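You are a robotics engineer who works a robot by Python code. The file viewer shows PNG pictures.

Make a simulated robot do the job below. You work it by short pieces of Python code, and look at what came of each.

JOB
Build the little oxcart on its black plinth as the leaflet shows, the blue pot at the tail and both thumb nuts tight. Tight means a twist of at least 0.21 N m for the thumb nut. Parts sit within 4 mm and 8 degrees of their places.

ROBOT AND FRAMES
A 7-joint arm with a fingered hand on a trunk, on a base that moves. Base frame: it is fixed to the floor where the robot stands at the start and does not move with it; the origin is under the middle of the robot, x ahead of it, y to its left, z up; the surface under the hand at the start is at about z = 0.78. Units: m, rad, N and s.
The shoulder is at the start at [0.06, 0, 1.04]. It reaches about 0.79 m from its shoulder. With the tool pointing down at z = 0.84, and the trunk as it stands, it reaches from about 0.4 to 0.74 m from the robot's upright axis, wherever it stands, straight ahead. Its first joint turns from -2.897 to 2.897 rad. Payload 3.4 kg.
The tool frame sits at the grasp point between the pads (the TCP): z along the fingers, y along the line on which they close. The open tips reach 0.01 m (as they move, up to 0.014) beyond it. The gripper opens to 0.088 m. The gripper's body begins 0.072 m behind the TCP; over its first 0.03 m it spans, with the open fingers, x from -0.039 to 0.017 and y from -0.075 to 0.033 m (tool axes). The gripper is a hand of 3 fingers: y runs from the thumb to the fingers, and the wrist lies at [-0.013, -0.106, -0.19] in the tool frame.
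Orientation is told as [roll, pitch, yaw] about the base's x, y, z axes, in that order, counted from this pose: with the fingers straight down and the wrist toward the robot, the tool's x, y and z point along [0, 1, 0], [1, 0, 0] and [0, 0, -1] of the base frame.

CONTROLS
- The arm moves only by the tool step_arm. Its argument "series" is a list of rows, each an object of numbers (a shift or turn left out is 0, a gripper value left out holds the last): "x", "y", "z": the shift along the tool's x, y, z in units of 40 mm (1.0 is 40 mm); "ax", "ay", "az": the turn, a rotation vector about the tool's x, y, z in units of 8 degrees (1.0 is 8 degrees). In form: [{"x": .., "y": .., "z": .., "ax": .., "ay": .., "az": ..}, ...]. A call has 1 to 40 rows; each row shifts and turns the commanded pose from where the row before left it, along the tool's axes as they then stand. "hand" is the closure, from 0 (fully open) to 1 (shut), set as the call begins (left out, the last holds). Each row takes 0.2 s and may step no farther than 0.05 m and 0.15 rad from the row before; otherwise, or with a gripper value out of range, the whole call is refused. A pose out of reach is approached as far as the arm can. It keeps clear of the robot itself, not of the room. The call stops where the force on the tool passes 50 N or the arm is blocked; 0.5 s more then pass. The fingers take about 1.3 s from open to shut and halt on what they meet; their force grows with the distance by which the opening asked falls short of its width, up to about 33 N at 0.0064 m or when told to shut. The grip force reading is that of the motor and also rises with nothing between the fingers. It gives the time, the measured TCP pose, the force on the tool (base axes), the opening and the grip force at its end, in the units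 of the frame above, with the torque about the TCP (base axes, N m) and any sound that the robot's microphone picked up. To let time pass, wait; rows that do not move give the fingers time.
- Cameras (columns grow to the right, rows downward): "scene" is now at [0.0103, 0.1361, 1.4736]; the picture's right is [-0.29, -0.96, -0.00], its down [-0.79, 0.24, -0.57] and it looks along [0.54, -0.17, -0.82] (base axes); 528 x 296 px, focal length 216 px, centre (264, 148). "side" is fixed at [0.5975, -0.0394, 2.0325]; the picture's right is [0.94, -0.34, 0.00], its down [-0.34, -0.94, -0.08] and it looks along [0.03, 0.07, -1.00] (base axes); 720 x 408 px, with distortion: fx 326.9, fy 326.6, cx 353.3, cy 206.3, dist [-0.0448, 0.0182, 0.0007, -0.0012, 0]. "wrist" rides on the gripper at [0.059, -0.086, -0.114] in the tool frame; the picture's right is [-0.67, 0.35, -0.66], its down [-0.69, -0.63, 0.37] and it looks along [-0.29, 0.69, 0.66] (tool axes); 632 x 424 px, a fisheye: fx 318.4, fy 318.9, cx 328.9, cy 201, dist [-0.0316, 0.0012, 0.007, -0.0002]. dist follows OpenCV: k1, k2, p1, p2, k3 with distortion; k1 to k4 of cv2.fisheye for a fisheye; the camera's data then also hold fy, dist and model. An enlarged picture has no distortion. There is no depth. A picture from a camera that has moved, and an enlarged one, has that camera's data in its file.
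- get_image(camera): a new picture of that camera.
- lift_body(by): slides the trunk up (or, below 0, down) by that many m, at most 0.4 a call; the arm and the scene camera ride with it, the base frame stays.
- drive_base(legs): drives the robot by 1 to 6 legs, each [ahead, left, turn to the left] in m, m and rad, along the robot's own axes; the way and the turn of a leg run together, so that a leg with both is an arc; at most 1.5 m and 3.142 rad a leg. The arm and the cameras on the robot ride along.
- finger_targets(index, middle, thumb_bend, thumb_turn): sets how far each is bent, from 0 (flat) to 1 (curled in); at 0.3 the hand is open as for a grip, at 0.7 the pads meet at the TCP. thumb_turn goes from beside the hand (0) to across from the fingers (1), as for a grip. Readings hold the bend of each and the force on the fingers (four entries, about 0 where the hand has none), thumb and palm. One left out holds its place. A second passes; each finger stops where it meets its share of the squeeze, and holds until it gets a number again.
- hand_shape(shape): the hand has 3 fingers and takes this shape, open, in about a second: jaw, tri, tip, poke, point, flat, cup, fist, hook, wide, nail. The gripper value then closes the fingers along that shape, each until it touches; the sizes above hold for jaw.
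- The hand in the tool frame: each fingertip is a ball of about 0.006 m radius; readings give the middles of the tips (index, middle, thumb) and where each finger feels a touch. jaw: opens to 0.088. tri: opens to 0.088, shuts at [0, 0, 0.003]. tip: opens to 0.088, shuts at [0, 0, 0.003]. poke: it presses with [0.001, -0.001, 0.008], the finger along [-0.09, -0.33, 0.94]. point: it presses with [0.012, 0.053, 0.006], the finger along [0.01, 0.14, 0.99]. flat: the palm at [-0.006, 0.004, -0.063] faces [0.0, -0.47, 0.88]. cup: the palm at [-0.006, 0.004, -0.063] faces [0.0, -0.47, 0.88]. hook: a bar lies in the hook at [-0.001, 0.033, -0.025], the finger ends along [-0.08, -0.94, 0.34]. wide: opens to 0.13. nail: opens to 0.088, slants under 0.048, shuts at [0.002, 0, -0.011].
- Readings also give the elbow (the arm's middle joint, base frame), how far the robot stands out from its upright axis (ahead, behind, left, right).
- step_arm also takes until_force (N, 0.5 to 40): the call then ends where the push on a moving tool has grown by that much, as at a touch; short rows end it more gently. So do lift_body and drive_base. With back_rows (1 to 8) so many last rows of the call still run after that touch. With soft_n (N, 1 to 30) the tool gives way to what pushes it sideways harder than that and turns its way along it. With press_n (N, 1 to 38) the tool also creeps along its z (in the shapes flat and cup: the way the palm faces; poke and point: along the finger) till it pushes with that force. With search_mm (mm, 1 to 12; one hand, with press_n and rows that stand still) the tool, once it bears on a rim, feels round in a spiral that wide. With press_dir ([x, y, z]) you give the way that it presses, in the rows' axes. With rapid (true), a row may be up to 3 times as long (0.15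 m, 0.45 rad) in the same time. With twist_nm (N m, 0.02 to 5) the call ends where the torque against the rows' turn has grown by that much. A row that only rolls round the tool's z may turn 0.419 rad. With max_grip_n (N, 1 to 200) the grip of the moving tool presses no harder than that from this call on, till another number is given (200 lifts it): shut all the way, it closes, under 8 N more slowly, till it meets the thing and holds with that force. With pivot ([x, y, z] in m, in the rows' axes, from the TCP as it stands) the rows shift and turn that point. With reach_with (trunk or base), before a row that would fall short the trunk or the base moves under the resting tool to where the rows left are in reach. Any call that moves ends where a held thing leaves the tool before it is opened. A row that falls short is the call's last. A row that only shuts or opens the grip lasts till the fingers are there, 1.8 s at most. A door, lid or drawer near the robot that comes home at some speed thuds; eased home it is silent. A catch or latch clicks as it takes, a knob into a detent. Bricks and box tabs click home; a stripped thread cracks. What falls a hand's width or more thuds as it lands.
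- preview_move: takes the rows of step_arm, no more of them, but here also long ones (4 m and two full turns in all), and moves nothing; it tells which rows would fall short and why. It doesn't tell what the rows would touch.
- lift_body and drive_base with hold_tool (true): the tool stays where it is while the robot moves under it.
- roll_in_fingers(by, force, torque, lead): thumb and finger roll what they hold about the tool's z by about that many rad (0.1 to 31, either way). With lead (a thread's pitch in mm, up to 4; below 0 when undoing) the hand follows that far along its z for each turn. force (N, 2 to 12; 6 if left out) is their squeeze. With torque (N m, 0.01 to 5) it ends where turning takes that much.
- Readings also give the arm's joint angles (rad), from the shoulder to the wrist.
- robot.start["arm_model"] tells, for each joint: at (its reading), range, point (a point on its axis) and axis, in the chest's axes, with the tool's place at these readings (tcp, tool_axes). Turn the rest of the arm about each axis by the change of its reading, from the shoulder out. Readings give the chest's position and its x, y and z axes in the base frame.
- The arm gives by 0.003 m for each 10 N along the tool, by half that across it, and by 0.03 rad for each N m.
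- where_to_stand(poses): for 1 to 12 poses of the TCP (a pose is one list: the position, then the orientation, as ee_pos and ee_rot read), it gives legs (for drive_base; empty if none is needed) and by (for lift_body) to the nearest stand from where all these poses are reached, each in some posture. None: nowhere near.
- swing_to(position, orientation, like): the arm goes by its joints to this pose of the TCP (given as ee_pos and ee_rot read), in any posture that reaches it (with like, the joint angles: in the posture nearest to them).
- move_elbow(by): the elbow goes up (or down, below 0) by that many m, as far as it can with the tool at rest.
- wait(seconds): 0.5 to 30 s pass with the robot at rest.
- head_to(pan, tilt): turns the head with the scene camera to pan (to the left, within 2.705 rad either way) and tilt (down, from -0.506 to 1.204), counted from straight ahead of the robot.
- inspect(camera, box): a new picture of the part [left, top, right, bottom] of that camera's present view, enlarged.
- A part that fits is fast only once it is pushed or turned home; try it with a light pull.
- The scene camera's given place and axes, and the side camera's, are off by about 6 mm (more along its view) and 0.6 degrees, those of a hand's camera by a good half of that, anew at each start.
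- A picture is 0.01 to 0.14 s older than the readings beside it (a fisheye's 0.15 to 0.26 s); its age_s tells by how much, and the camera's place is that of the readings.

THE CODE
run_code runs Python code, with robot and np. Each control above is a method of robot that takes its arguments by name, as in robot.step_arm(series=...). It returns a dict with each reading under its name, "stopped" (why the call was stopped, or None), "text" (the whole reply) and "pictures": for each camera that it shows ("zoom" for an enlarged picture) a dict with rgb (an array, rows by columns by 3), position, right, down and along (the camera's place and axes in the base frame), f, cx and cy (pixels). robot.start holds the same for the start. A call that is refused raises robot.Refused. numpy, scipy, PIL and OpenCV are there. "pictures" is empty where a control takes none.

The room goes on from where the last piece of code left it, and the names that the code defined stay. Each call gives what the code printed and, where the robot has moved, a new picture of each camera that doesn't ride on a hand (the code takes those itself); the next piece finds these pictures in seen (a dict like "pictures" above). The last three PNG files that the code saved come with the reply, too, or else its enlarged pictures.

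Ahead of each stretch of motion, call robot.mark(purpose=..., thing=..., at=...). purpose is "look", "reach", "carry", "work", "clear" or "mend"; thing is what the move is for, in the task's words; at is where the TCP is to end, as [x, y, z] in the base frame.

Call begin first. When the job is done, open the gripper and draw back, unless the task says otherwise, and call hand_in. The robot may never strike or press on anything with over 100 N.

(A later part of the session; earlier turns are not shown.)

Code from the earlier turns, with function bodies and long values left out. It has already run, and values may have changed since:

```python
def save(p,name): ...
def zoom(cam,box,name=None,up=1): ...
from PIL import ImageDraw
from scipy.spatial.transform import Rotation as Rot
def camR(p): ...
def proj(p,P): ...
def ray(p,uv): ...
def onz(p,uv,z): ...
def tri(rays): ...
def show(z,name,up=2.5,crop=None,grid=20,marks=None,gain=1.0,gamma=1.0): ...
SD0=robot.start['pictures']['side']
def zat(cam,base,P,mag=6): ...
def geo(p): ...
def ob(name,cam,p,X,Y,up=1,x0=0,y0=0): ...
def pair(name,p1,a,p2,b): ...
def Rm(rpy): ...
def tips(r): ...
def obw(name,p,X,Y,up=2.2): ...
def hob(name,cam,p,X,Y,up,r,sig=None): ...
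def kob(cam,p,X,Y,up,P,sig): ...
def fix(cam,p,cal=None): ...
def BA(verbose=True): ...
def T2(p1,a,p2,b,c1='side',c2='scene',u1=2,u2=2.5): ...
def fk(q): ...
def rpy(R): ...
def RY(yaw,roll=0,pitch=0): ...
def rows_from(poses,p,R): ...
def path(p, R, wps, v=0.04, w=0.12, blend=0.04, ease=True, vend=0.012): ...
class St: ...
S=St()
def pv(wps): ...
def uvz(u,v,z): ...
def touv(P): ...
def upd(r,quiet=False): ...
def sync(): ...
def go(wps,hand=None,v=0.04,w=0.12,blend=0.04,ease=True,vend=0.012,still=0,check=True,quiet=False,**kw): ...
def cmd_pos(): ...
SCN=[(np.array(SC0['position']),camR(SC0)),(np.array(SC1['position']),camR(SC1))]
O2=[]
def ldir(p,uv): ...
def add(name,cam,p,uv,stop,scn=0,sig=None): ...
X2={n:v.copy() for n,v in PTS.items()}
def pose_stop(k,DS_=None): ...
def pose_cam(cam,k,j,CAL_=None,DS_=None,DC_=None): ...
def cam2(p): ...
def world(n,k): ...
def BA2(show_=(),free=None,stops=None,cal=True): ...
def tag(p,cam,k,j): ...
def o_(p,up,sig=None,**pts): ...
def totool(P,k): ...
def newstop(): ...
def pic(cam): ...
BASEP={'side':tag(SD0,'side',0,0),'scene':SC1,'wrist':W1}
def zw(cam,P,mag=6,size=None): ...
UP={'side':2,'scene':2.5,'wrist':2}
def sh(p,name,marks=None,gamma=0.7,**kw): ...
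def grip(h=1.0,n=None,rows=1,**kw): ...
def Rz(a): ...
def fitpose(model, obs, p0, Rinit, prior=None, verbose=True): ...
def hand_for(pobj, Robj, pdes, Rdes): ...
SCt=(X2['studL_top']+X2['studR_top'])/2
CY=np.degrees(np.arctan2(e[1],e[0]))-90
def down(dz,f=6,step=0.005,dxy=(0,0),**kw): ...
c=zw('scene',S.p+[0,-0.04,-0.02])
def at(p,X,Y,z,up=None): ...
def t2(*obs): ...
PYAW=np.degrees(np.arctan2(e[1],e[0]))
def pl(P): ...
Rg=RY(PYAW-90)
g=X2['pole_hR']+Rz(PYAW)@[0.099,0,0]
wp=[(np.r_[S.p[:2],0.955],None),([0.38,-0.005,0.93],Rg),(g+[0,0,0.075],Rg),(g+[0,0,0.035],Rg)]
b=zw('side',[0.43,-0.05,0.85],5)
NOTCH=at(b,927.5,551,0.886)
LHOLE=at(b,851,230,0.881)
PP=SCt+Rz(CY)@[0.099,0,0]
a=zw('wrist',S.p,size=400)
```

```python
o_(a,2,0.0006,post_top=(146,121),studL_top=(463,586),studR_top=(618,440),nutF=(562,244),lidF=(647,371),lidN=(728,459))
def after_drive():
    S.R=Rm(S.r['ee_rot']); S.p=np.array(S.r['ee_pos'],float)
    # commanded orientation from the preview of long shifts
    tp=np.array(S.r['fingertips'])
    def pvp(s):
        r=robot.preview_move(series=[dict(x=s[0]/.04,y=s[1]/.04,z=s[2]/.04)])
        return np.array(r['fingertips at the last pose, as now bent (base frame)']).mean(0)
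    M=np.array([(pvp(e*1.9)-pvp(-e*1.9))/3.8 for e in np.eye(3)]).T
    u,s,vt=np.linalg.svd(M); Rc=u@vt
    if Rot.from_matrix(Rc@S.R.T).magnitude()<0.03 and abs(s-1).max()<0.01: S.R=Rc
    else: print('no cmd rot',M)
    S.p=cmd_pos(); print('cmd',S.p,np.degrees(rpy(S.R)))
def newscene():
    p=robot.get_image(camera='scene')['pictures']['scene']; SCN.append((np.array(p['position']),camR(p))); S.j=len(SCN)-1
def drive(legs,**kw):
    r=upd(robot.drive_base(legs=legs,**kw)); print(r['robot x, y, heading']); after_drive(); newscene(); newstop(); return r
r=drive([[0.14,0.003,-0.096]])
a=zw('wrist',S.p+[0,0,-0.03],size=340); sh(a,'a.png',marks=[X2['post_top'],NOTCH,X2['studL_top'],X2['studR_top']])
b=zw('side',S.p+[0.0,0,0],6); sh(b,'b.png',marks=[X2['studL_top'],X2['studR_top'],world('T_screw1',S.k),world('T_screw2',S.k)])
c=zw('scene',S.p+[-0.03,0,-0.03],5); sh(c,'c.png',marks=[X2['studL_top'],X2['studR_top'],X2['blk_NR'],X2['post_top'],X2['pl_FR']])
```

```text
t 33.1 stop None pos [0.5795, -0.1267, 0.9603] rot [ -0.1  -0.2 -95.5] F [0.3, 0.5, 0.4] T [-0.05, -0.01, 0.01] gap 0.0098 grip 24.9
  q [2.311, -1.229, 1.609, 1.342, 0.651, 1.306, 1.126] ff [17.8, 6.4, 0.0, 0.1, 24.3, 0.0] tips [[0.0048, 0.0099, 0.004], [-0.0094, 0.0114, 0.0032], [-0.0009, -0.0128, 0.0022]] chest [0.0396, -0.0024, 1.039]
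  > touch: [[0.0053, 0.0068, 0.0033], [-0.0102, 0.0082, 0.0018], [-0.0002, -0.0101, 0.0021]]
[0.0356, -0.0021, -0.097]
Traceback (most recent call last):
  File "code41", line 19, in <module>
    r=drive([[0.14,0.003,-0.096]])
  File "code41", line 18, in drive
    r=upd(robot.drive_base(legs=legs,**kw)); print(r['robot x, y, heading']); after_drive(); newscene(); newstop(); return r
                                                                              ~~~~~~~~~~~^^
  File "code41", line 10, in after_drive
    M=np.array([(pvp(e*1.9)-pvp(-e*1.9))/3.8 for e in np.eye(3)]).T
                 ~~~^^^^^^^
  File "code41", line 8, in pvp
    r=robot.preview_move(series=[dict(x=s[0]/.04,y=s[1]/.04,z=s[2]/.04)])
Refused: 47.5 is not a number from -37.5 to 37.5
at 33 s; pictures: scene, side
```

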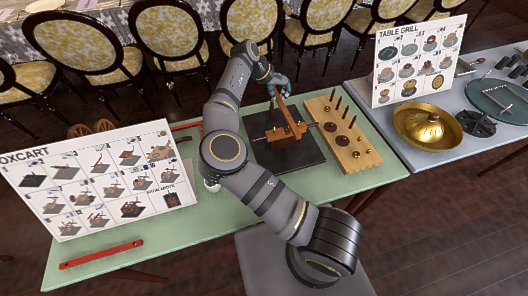

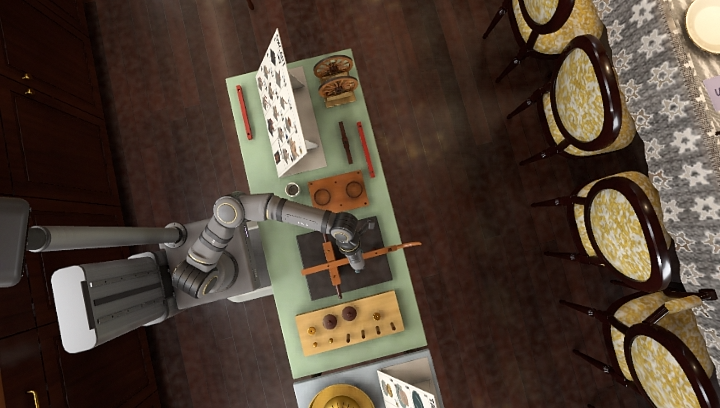

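```python
def after_drive():
    S.R=Rm(S.r['ee_rot']); S.p=np.array(S.r['ee_pos'],float)
    def pvp(s):
        r=robot.preview_move(series=[dict(x=s[0]/.04,y=s[1]/.04,z=s[2]/.04)])
        return np.array(r['fingertips at the last pose, as now bent (base frame)']).mean(0)
    M=np.array([(pvp(e*0.8)-pvp(-e*0.8))/1.6 for e in np.eye(3)]).T
    u,s,vt=np.linalg.svd(M); Rc=u@vt
    if Rot.from_matrix(Rc@S.R.T).magnitude()<0.05 and abs(s-1).max()<0.01: S.R=Rc
    else: print('no cmd rot',M)
    S.p=cmd_pos(); print('cmd',S.p,np.degrees(rpy(S.R)))
after_drive(); newscene(); newstop()
a=zw('wrist',S.p+[0,0,-0.03],size=340); sh(a,'a.png',marks=[X2['post_top'],NOTCH,X2['studL_top'],X2['studR_top']])
b=zw('side',S.p+[0.0,0,0],6); sh(b,'b.png',marks=[X2['studL_top'],X2['studR_top'],world('T_screw1',S.k),world('T_screw2',S.k)])
c=zw('scene',S.p+[-0.03,0,-0.03],4); sh(c,'c.png',marks=[X2['studL_top'],X2['studR_top'],X2['blk_NR'],X2['post_top'],X2['pl_FR']])
```

```text
cmd [ 0.579  -0.1286  0.9598] [ -0.0776  -0.1172 -95.5359]
at 33 s; pictures: scene, side, a.png, b.png, c.png
```

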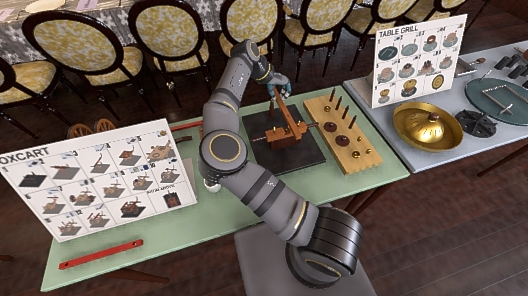

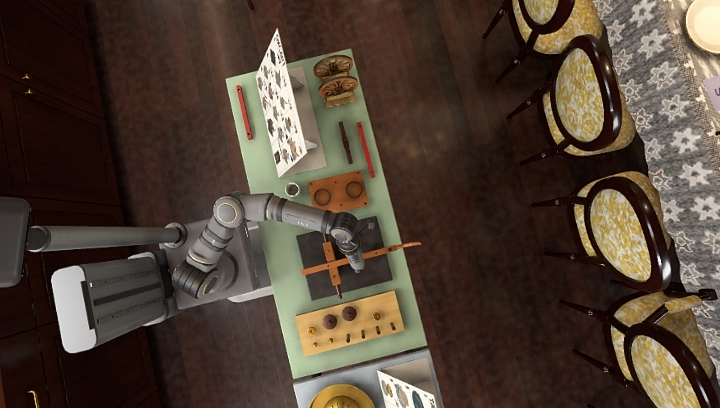

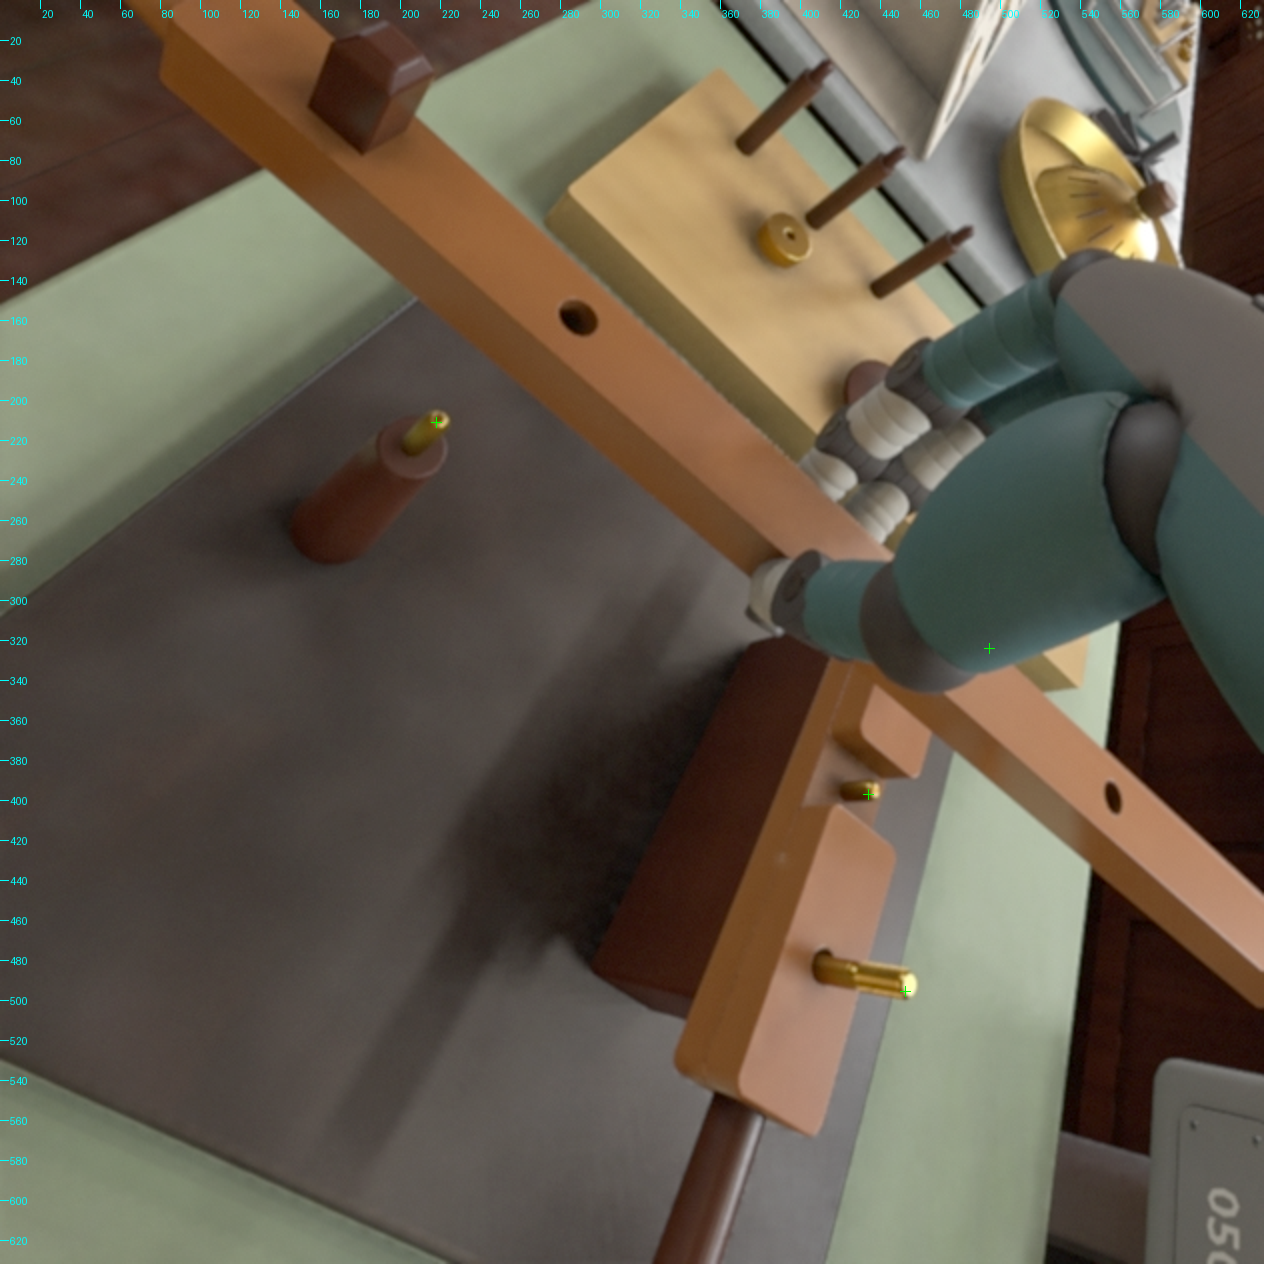

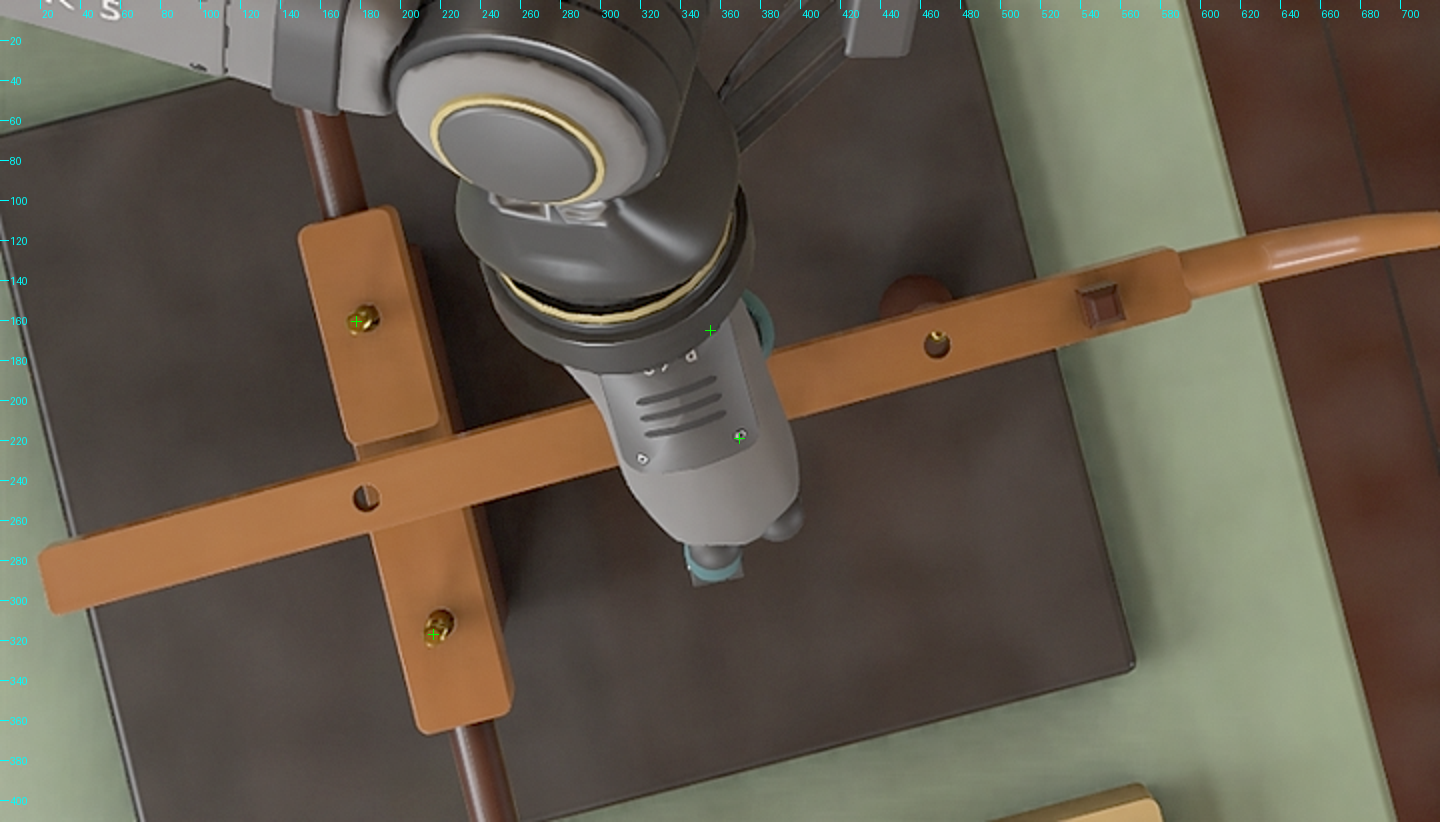

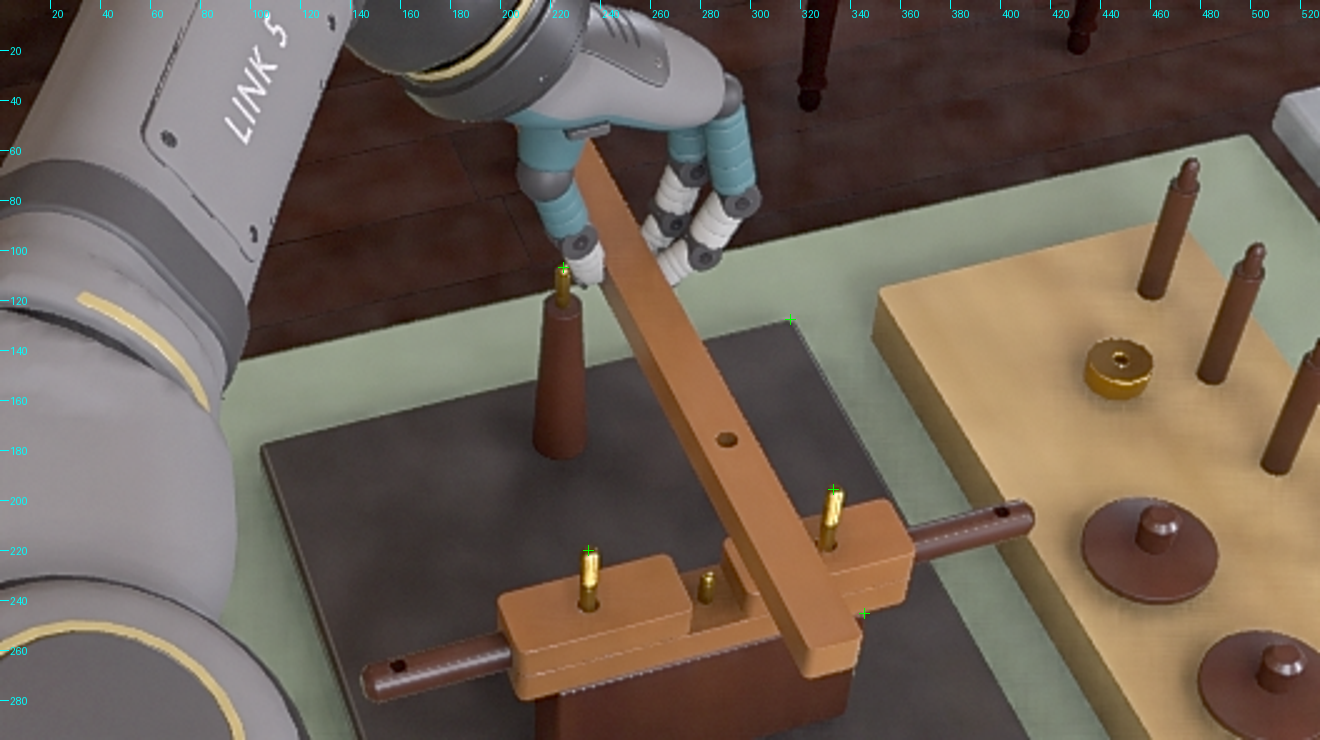

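```python
o_(a,2,0.0004,post_top=(440,419),post_sh=(412,447),studL_top=(911,985),nutF=(790,235),notch=(874,790))
o_(b,2,T_screw1=(740,435))
o_(c,2.5,0.0005,post_top=(563,268),studL_top=(590,552),studR_top=(836,491),nutF=(1120,359),notch=(707,575),lidF=(1159,513),holeL=(399,665),holeR=(1002,512))
add('notch','side',SD0,proj(cam2(BASEP['side']),NOTCH),0,0,0.0004); add('holeL','side',SD0,proj(cam2(BASEP['side']),LHOLE),0,0,0.0004)
BA2(['notch','holeL','post_top','post_sh','studL_top','studR_top'])
PO=dict(hR=[0,0,0],hF=[0.16,0,0],peg=[0.205,0,0.0158],lt=[[0,.009,0],[1,.009,0]],rt=[[0,-.009,0],[1,-.009,0]],lb=[[0,.009,-.014],[1,.009,-.014]])
pa,Ra=fitpose(PO,[(a,'hF',579,317.5),(a,'hR',1113,797),(b,'hR',366,498),(b,'hF',937,345),(b,'peg',1102,307),(c,'hR',727,439),(a,'lb',300,200),(a,'lb',700,527),(a,'lb',1150,912),(a,'rt',600,278),(a,'rt',1200,857),(b,'rt',200,577),(b,'rt',1000,364)],SCt+[0,0,0.044],Rz(CY))
```

```text
cal {'side': array([-2.8, -2.2, -6.5, -0.7, -1.2,  2.5]), 'scene': array([ 3. , -6.4, 10.6, -5. , -1.1, -8.6]), 'wrist': array([ 5.1,  5. ,  1.2, -1.6, -1.5, -8.3])}
stops {6: array([ -1.5, -12.8,  -1.4,  -0.3,  -0.8,   1.5]), 7: array([-0.1,  0.4,  8.9,  0.3,  0. ,  0.3]), 8: array([-0.7,  0.6, -1.7, -0.2,  0.3, -0.5])}
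studL_top [ 0.4901 -0.0746  0.9191] [0.3 0.1 1.  0.1 0.1 1.  0.5 0.4] sd [0.5 0.5 1. ]
studR_top [ 0.4817 -0.1641  0.9188] [0.2 0.1 0.6 0.2 0.4 0.9 0.7] sd [0.6 0.5 1. ]
post_top [ 0.6448 -0.1346  0.8951] [0.1 0.3 0.7 0.2 0.2 0.1 0.3 0.1 0.2] sd [0.6 0.7 1.1]
post_sh [ 0.6446 -0.1348  0.8751] [0.2 0.2 0.1 0.3] sd [0.6 0.7 1. ]
notch [ 0.4865 -0.1201  0.8882] [0.2 0.3 0.3] sd [0.6 0.6 1.1]
holeL [ 0.4973 -0.006   0.8822] [0.1 0. ] sd [0.6 0.6 1.4]
bad [('bed_FR', 'wrist', 6, 92.4)]
pose [ 0.4809 -0.1183  0.9628] rpy [ 2.44  0.12 -4.81] res mm [0.65, 0.66, 0.36, 0.26, 0.49, 1.24, 0.74, 1.27, 1.64, 0.2, 2.68, 0.28, 0.6] sd [0.78 0.16 0.08] [0.1  0.11 0.16]
at 33 s; pictures: none, as the robot has not moved
```

```python
def prune(th=0.008):
    keep=[]
    for o in O2:
        n,c_,k,j,dl,s=o
        if n in X2:
            p,R=pose_cam(c_,k,j); e=np.linalg.norm(np.cross(world(n,k)-p,R@dl))
            if e>th: print('drop',n,c_,k,round(e,4)); continue
        keep.append(o)
    O2[:]=keep
prune(); BA2(['notch','holeL','post_top','post_sh','studL_top','studR_top'])
obsP=[(a,'hF',579,317.5),(a,'hR',1113,797),(b,'hR',366,498),(b,'hF',937,345),(b,'peg',1102,307),(c,'hR',727,439)]
pa,Ra=fitpose(PO,obsP,SCt+[0,0,0.044],Rz(CY),prior=[.02,.1,.1,.02,.02,.02])
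def wire(p,name,pa,Ra,segs,gamma=0.7,up=None):
    up=up or UP[p['cam']]; im=sh(p,None,gamma=gamma,up=up); dr=ImageDraw.Draw(im)
    for A_,B_ in segs:
        t=np.linspace(0,1,40)[:,None]; uv=proj(cam2(p),pa+((1-t)*np.array(A_)+t*np.array(B_))@Ra.T)*up
        for q in uv: dr.ellipse([q[0]-1,q[1]-1,q[0]+1,q[1]+1],fill=(0,255,0))
    im.save(name)
segs=[([-0.09,y,z],[0.23,y,z]) for y,z in [(.009,0),(-.009,0),(.009,-.014)]]
wire(a,'a.png',pa,Ra,segs)
```

```text
drop bed_FR wrist 6 0.0924
cal {'side': array([-2.1, -1.6, -6.6, -1.3, -0.7,  1.6]), 'scene': array([ 3.5, -7.2, 11.2, -4.5, -0.8, -8.9]), 'wrist': array([ 3.8,  2.7,  0.8, -1.2, -1.9, -8.2])}
stops {6: array([-0.6,  0.1,  0.2, -0.8, -0.6,  1.4]), 7: array([-0.6,  0.4,  9.2,  0.3,  0.1,  0.4]), 8: array([-0.7,  0.4, -1.8, -0.1,  0.3, -0.4])}
studL_top [ 0.4902 -0.0747  0.9192] [0.4 0.2 1.  0.1 0.1 1.  0.6 0.4] sd [0.5 0.5 1. ]
studR_top [ 0.4818 -0.1642  0.9188] [0.2 0.1 0.6 0.2 0.5 0.8 0.7] sd [0.6 0.5 1. ]
post_top [ 0.645  -0.1347  0.8952] [0.2 0.3 0.9 0.2 0.1 0.2 0.3 0.1 0.2] sd [0.6 0.7 1.1]
post_sh [ 0.6449 -0.1348  0.8751] [0.1 0.2 0.1 0.2] sd [0.6 0.7 1. ]
notch [ 0.4866 -0.1201  0.8882] [0.2 0.3 0.3] sd [0.6 0.6 1.1]
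holeL [ 0.4975 -0.0059  0.8823] [0.1 0.1] sd [0.6 0.6 1.4]
pose [ 0.4812 -0.1185  0.9638] rpy [ 0.21  0.89 -4.9 ] res mm [0.05, 0.07, 0.12, 0.13, 0.54, 0.41] sd [0.96 0.22 0.1 ] [0.11 0.14 0.18]
at 33 s; pictures: a.png
```

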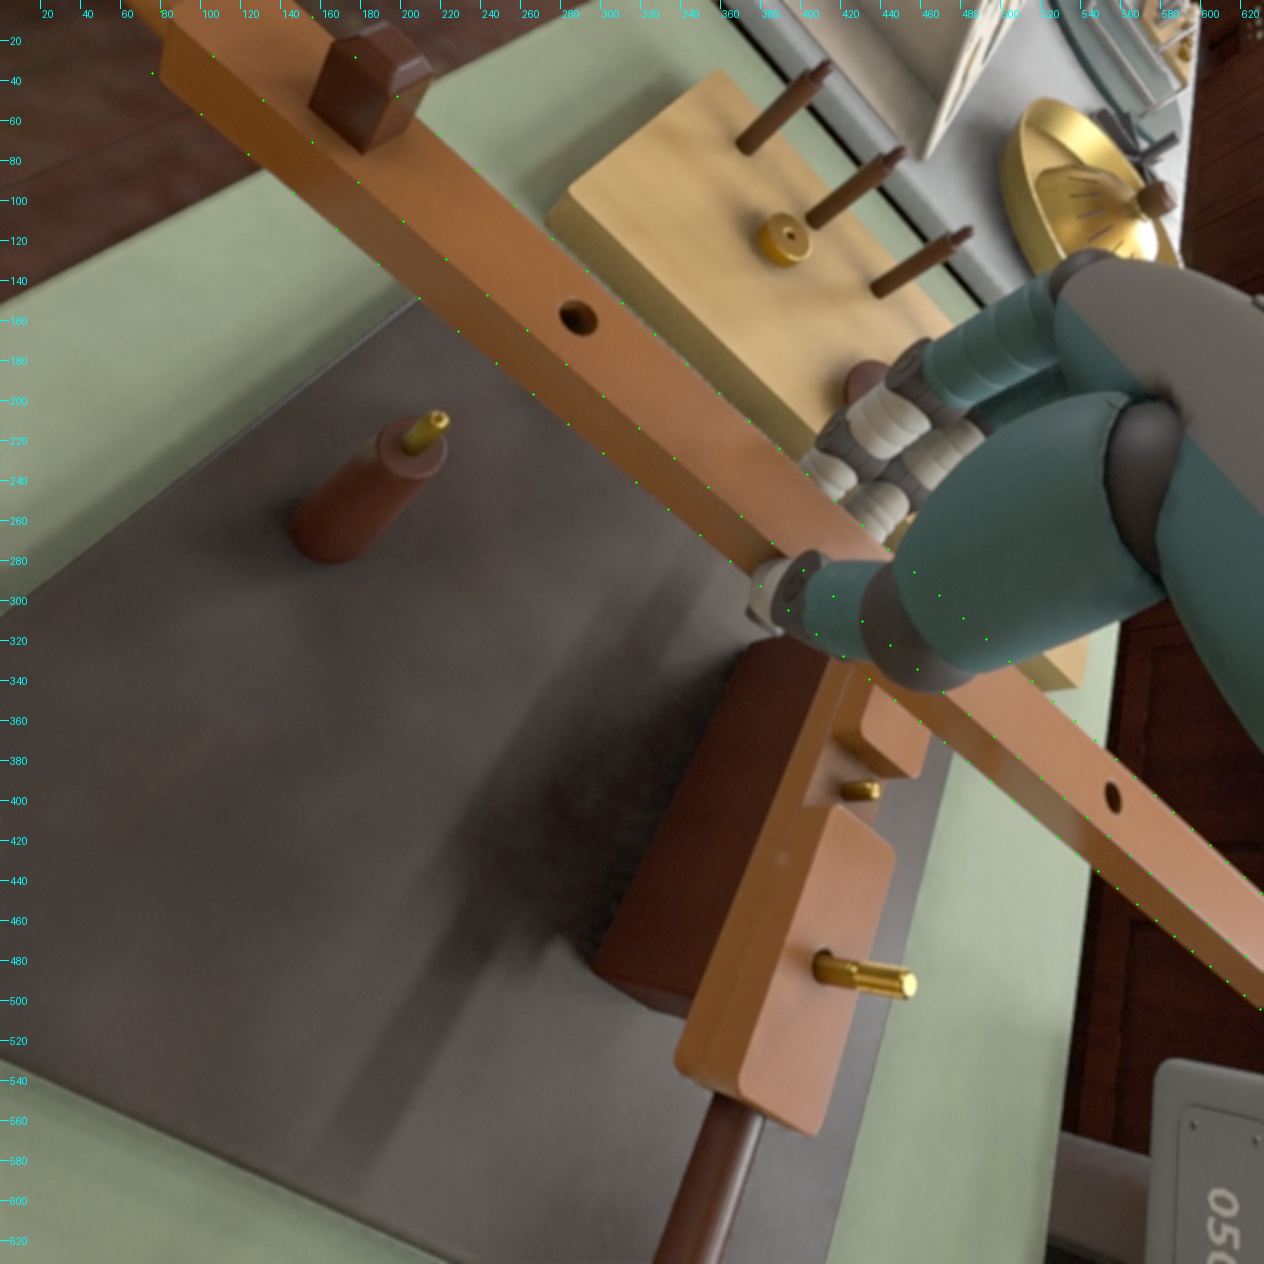

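```python
e=X2['post_sh']-X2['notch']; yw=np.degrees(np.arctan2(e[1],e[0])); mid=(X2['post_sh']+X2['notch'])/2
Rd=Rz(yw); pd_=mid-Rd@[0.08,0,0]; pd_[2]=0.9135
hp,hR=hand_for(pa,Ra,pd_,Rd); print(hp,np.degrees(rpy(hR)))
r=go([(hp+[0,0,0.02],hR),(hp,hR)],v=0.015,blend=0.01,vend=0.006,still=1)
newstop()
mk=[pd_+Rd@np.array(PO[n]) for n in ['hR','hF','peg']]
a=zw('wrist',S.p+[0,0,-0.0],size=340); sh(a,'a.png',marks=mk+[X2['post_sh'],X2['studL_top'],X2['nutF']])
b=zw('side',S.p+[0.0,0,0],6); sh(b,'b.png',marks=mk+[X2['studL_top'],X2['studR_top'],world('T_screw1',S.k)])
c=zw('scene',S.p+[-0.03,0,-0.0],5); sh(c,'c.png',marks=mk+[X2['studL_top'],X2['studR_top']])
```

```text
[ 0.5839 -0.1308  0.9111] [  0.8126  -0.3201 -95.9384]
t 34.7 stop None pos [0.5835, -0.1305, 0.9112] rot [  0.7  -0.5 -96. ] F [0.9, 0.3, -0.9] T [-0.02, 0.01, -0.01] gap 0.0098 grip 25.0
  q [2.323, -1.244, 1.74, 1.379, 0.611, 1.182, 1.218] ff [17.8, 6.3, 0.0, 0.1, 24.2, 0.1] tips [[0.0048, 0.0099, 0.004], [-0.0094, 0.0114, 0.0032], [-0.0009, -0.0128, 0.0022]] chest [0.0391, -0.0029, 1.0401]
  > touch: [[0.0053, 0.0083, 0.0032], [-0.0101, 0.0078, 0.0027], [-0.0004, -0.0096, 0.0029]]
  > joints allow a turn about the tool's z of: [0.873, -1.396]
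at 35 s; pictures: scene, side, a.png, b.png, c.png
```

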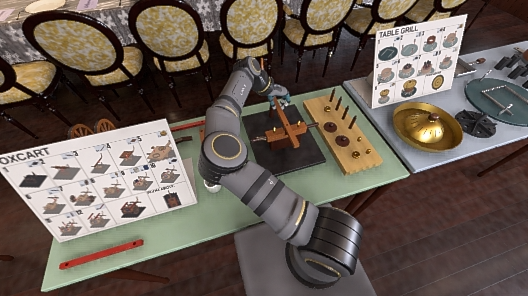

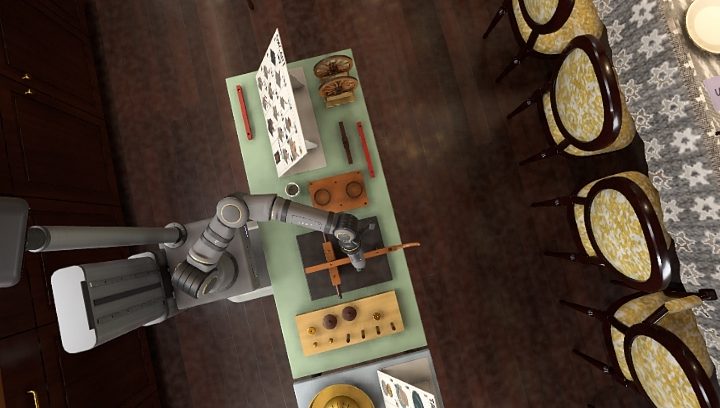

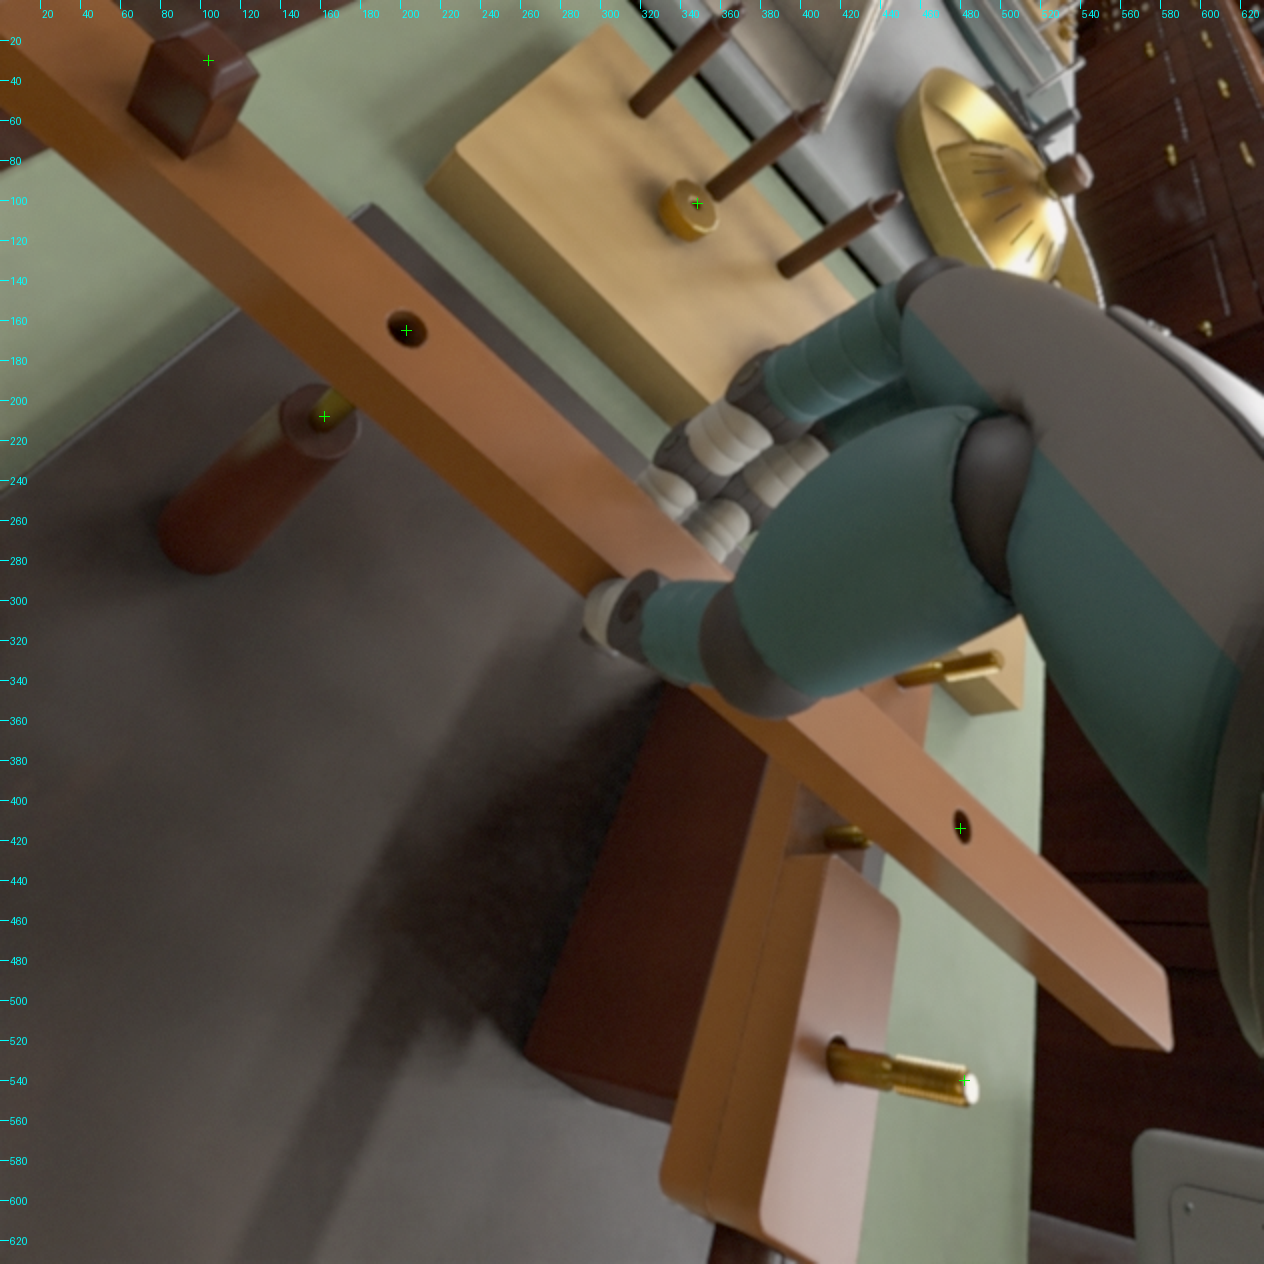

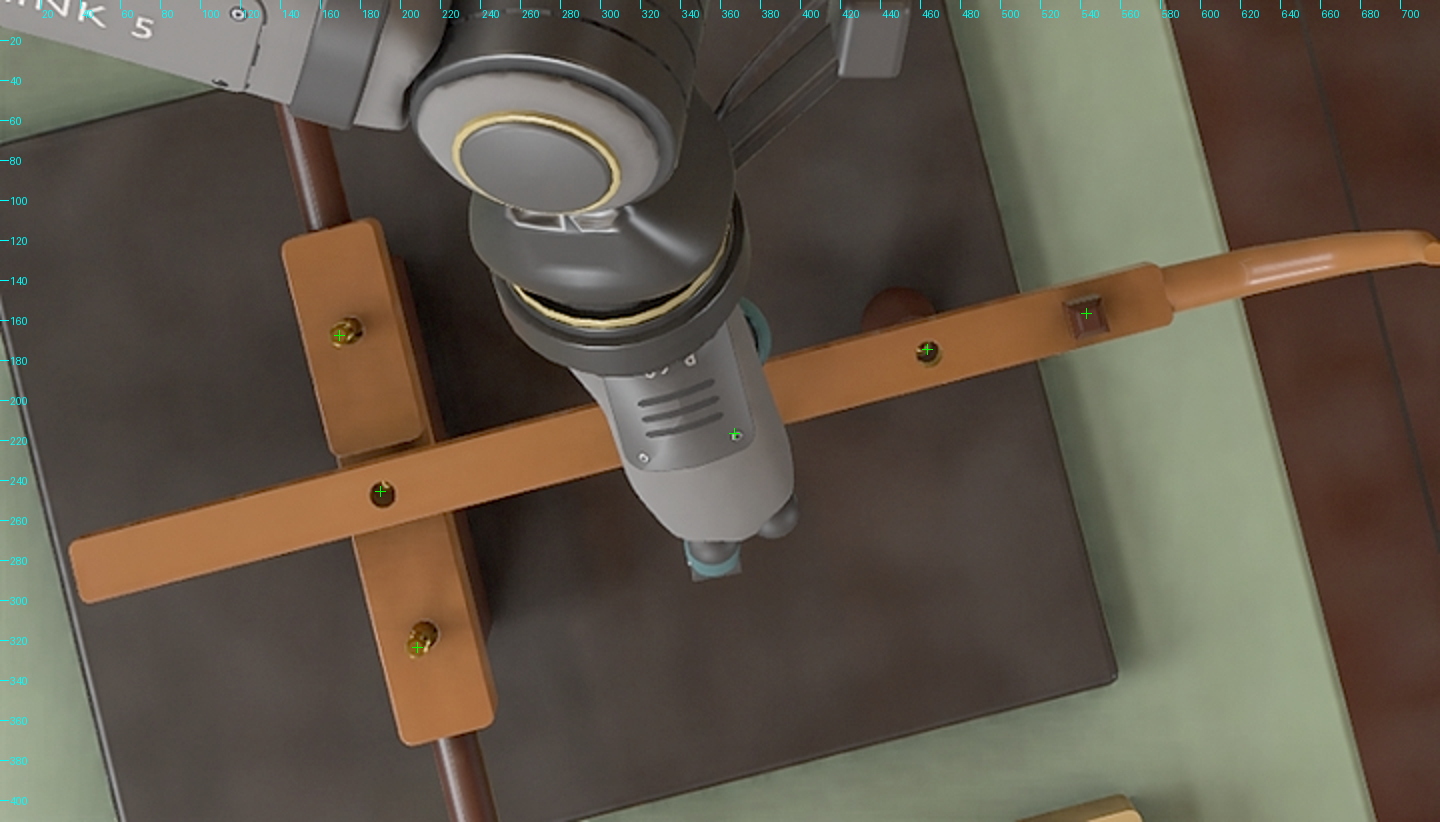

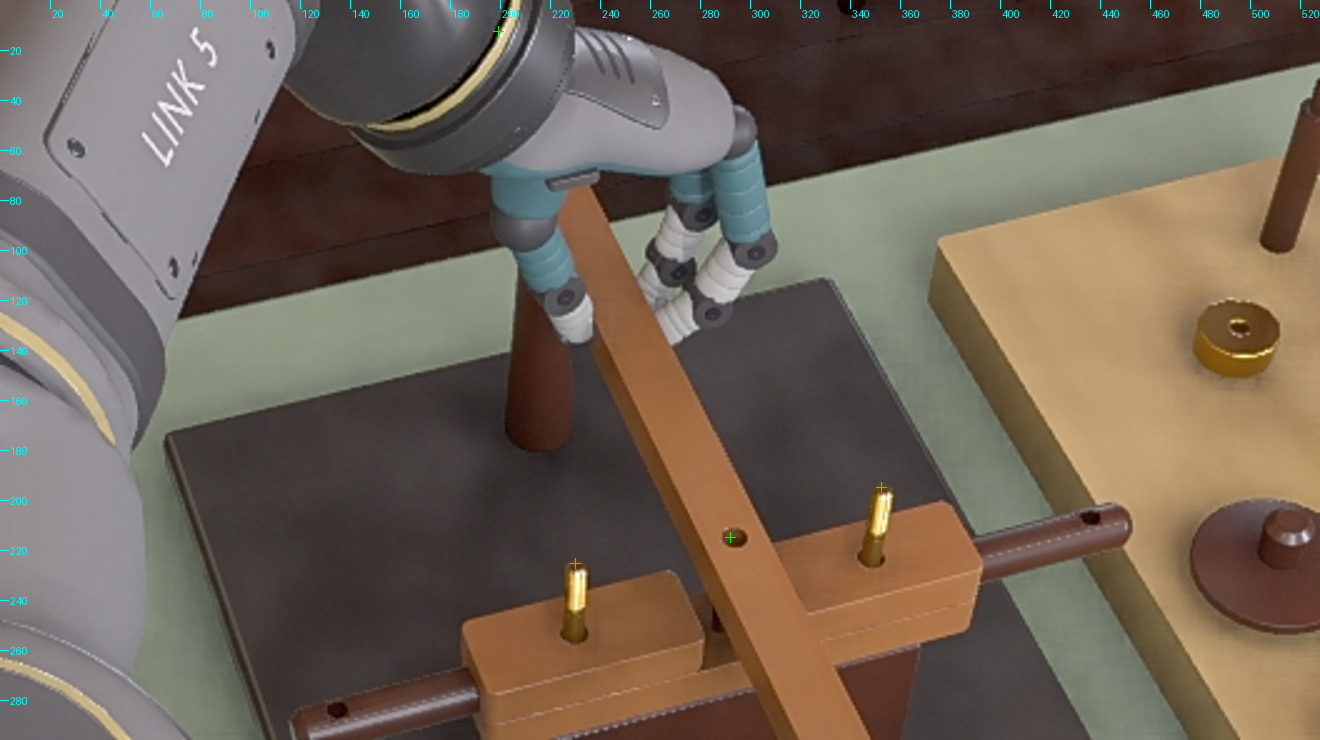

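```python
def lower(dz,f=6,step=0.004,dxy=(0,0),first=0.002,Rn=None,**kw):
    # sideways correction during the first row, then straight down till the touch
    p1=S.p+[dxy[0],dxy[1],-first]; n=int(np.ceil((dz-first)/step)); Rn=S.R if Rn is None else Rn
    ps=[(p1,Rn)]+[(p1-[0,0,(dz-first)*(i+1)/n],Rn) for i in range(n)]
    r=upd(robot.step_arm(series=rows_from(ps,S.p,S.R),until_force=f,**kw))
    S.p,S.R=ps[-1]
    if r['stopped'] or 'soft_n' in kw or 'press_n' in kw: after_drive()
    return r
r=lower(0.029,f=7,dxy=(-0.0001,0.0008))
newstop()
a=zw('wrist',S.p+[0,0,-0.0],size=340); sh(a,'a.png')
c=zw('scene',S.p+[-0.03,0,-0.0],5); sh(c,'c.png')
```

```text
t 37.1 stop stopped in row 8: the force on the tool changed by as much as was asked; the commanded pose now lies on the row's line, as far along as the tool got pos [0.5837, -0.1305, 0.8872] rot [  0.7  -0.5 -96.1] F [-2.4, 0.8, 1.4] T [-0.02, 0.02, -0.02] gap 0.0094 grip 24.9
  q [2.337, -1.232, 1.826, 1.389, 0.557, 1.122, 1.276] ff [17.5, 7.0, 0.1, 0.0, 25.6, 0.1] tips [[0.0052, 0.0099, 0.0036], [-0.0094, 0.0114, 0.0032], [-0.0009, -0.0128, 0.0022]] chest [0.0393, -0.0026, 1.0385]
  > touch: [[0.0051, 0.0074, 0.0033], [-0.0096, 0.008, 0.0032], [0.0003, -0.0105, 0.0023]]
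  > joints allow a turn about the tool's z of: [0.873, -1.222]
  > stopped in row 8: the force on the tool changed by as much as was asked; the commanded pose now lies on the row's line, as far along as the tool got
cmd [ 0.5836 -0.1299  0.8867] [  0.8067  -0.3234 -95.9398]
at 37 s; pictures: scene, side, a.png, c.png
```

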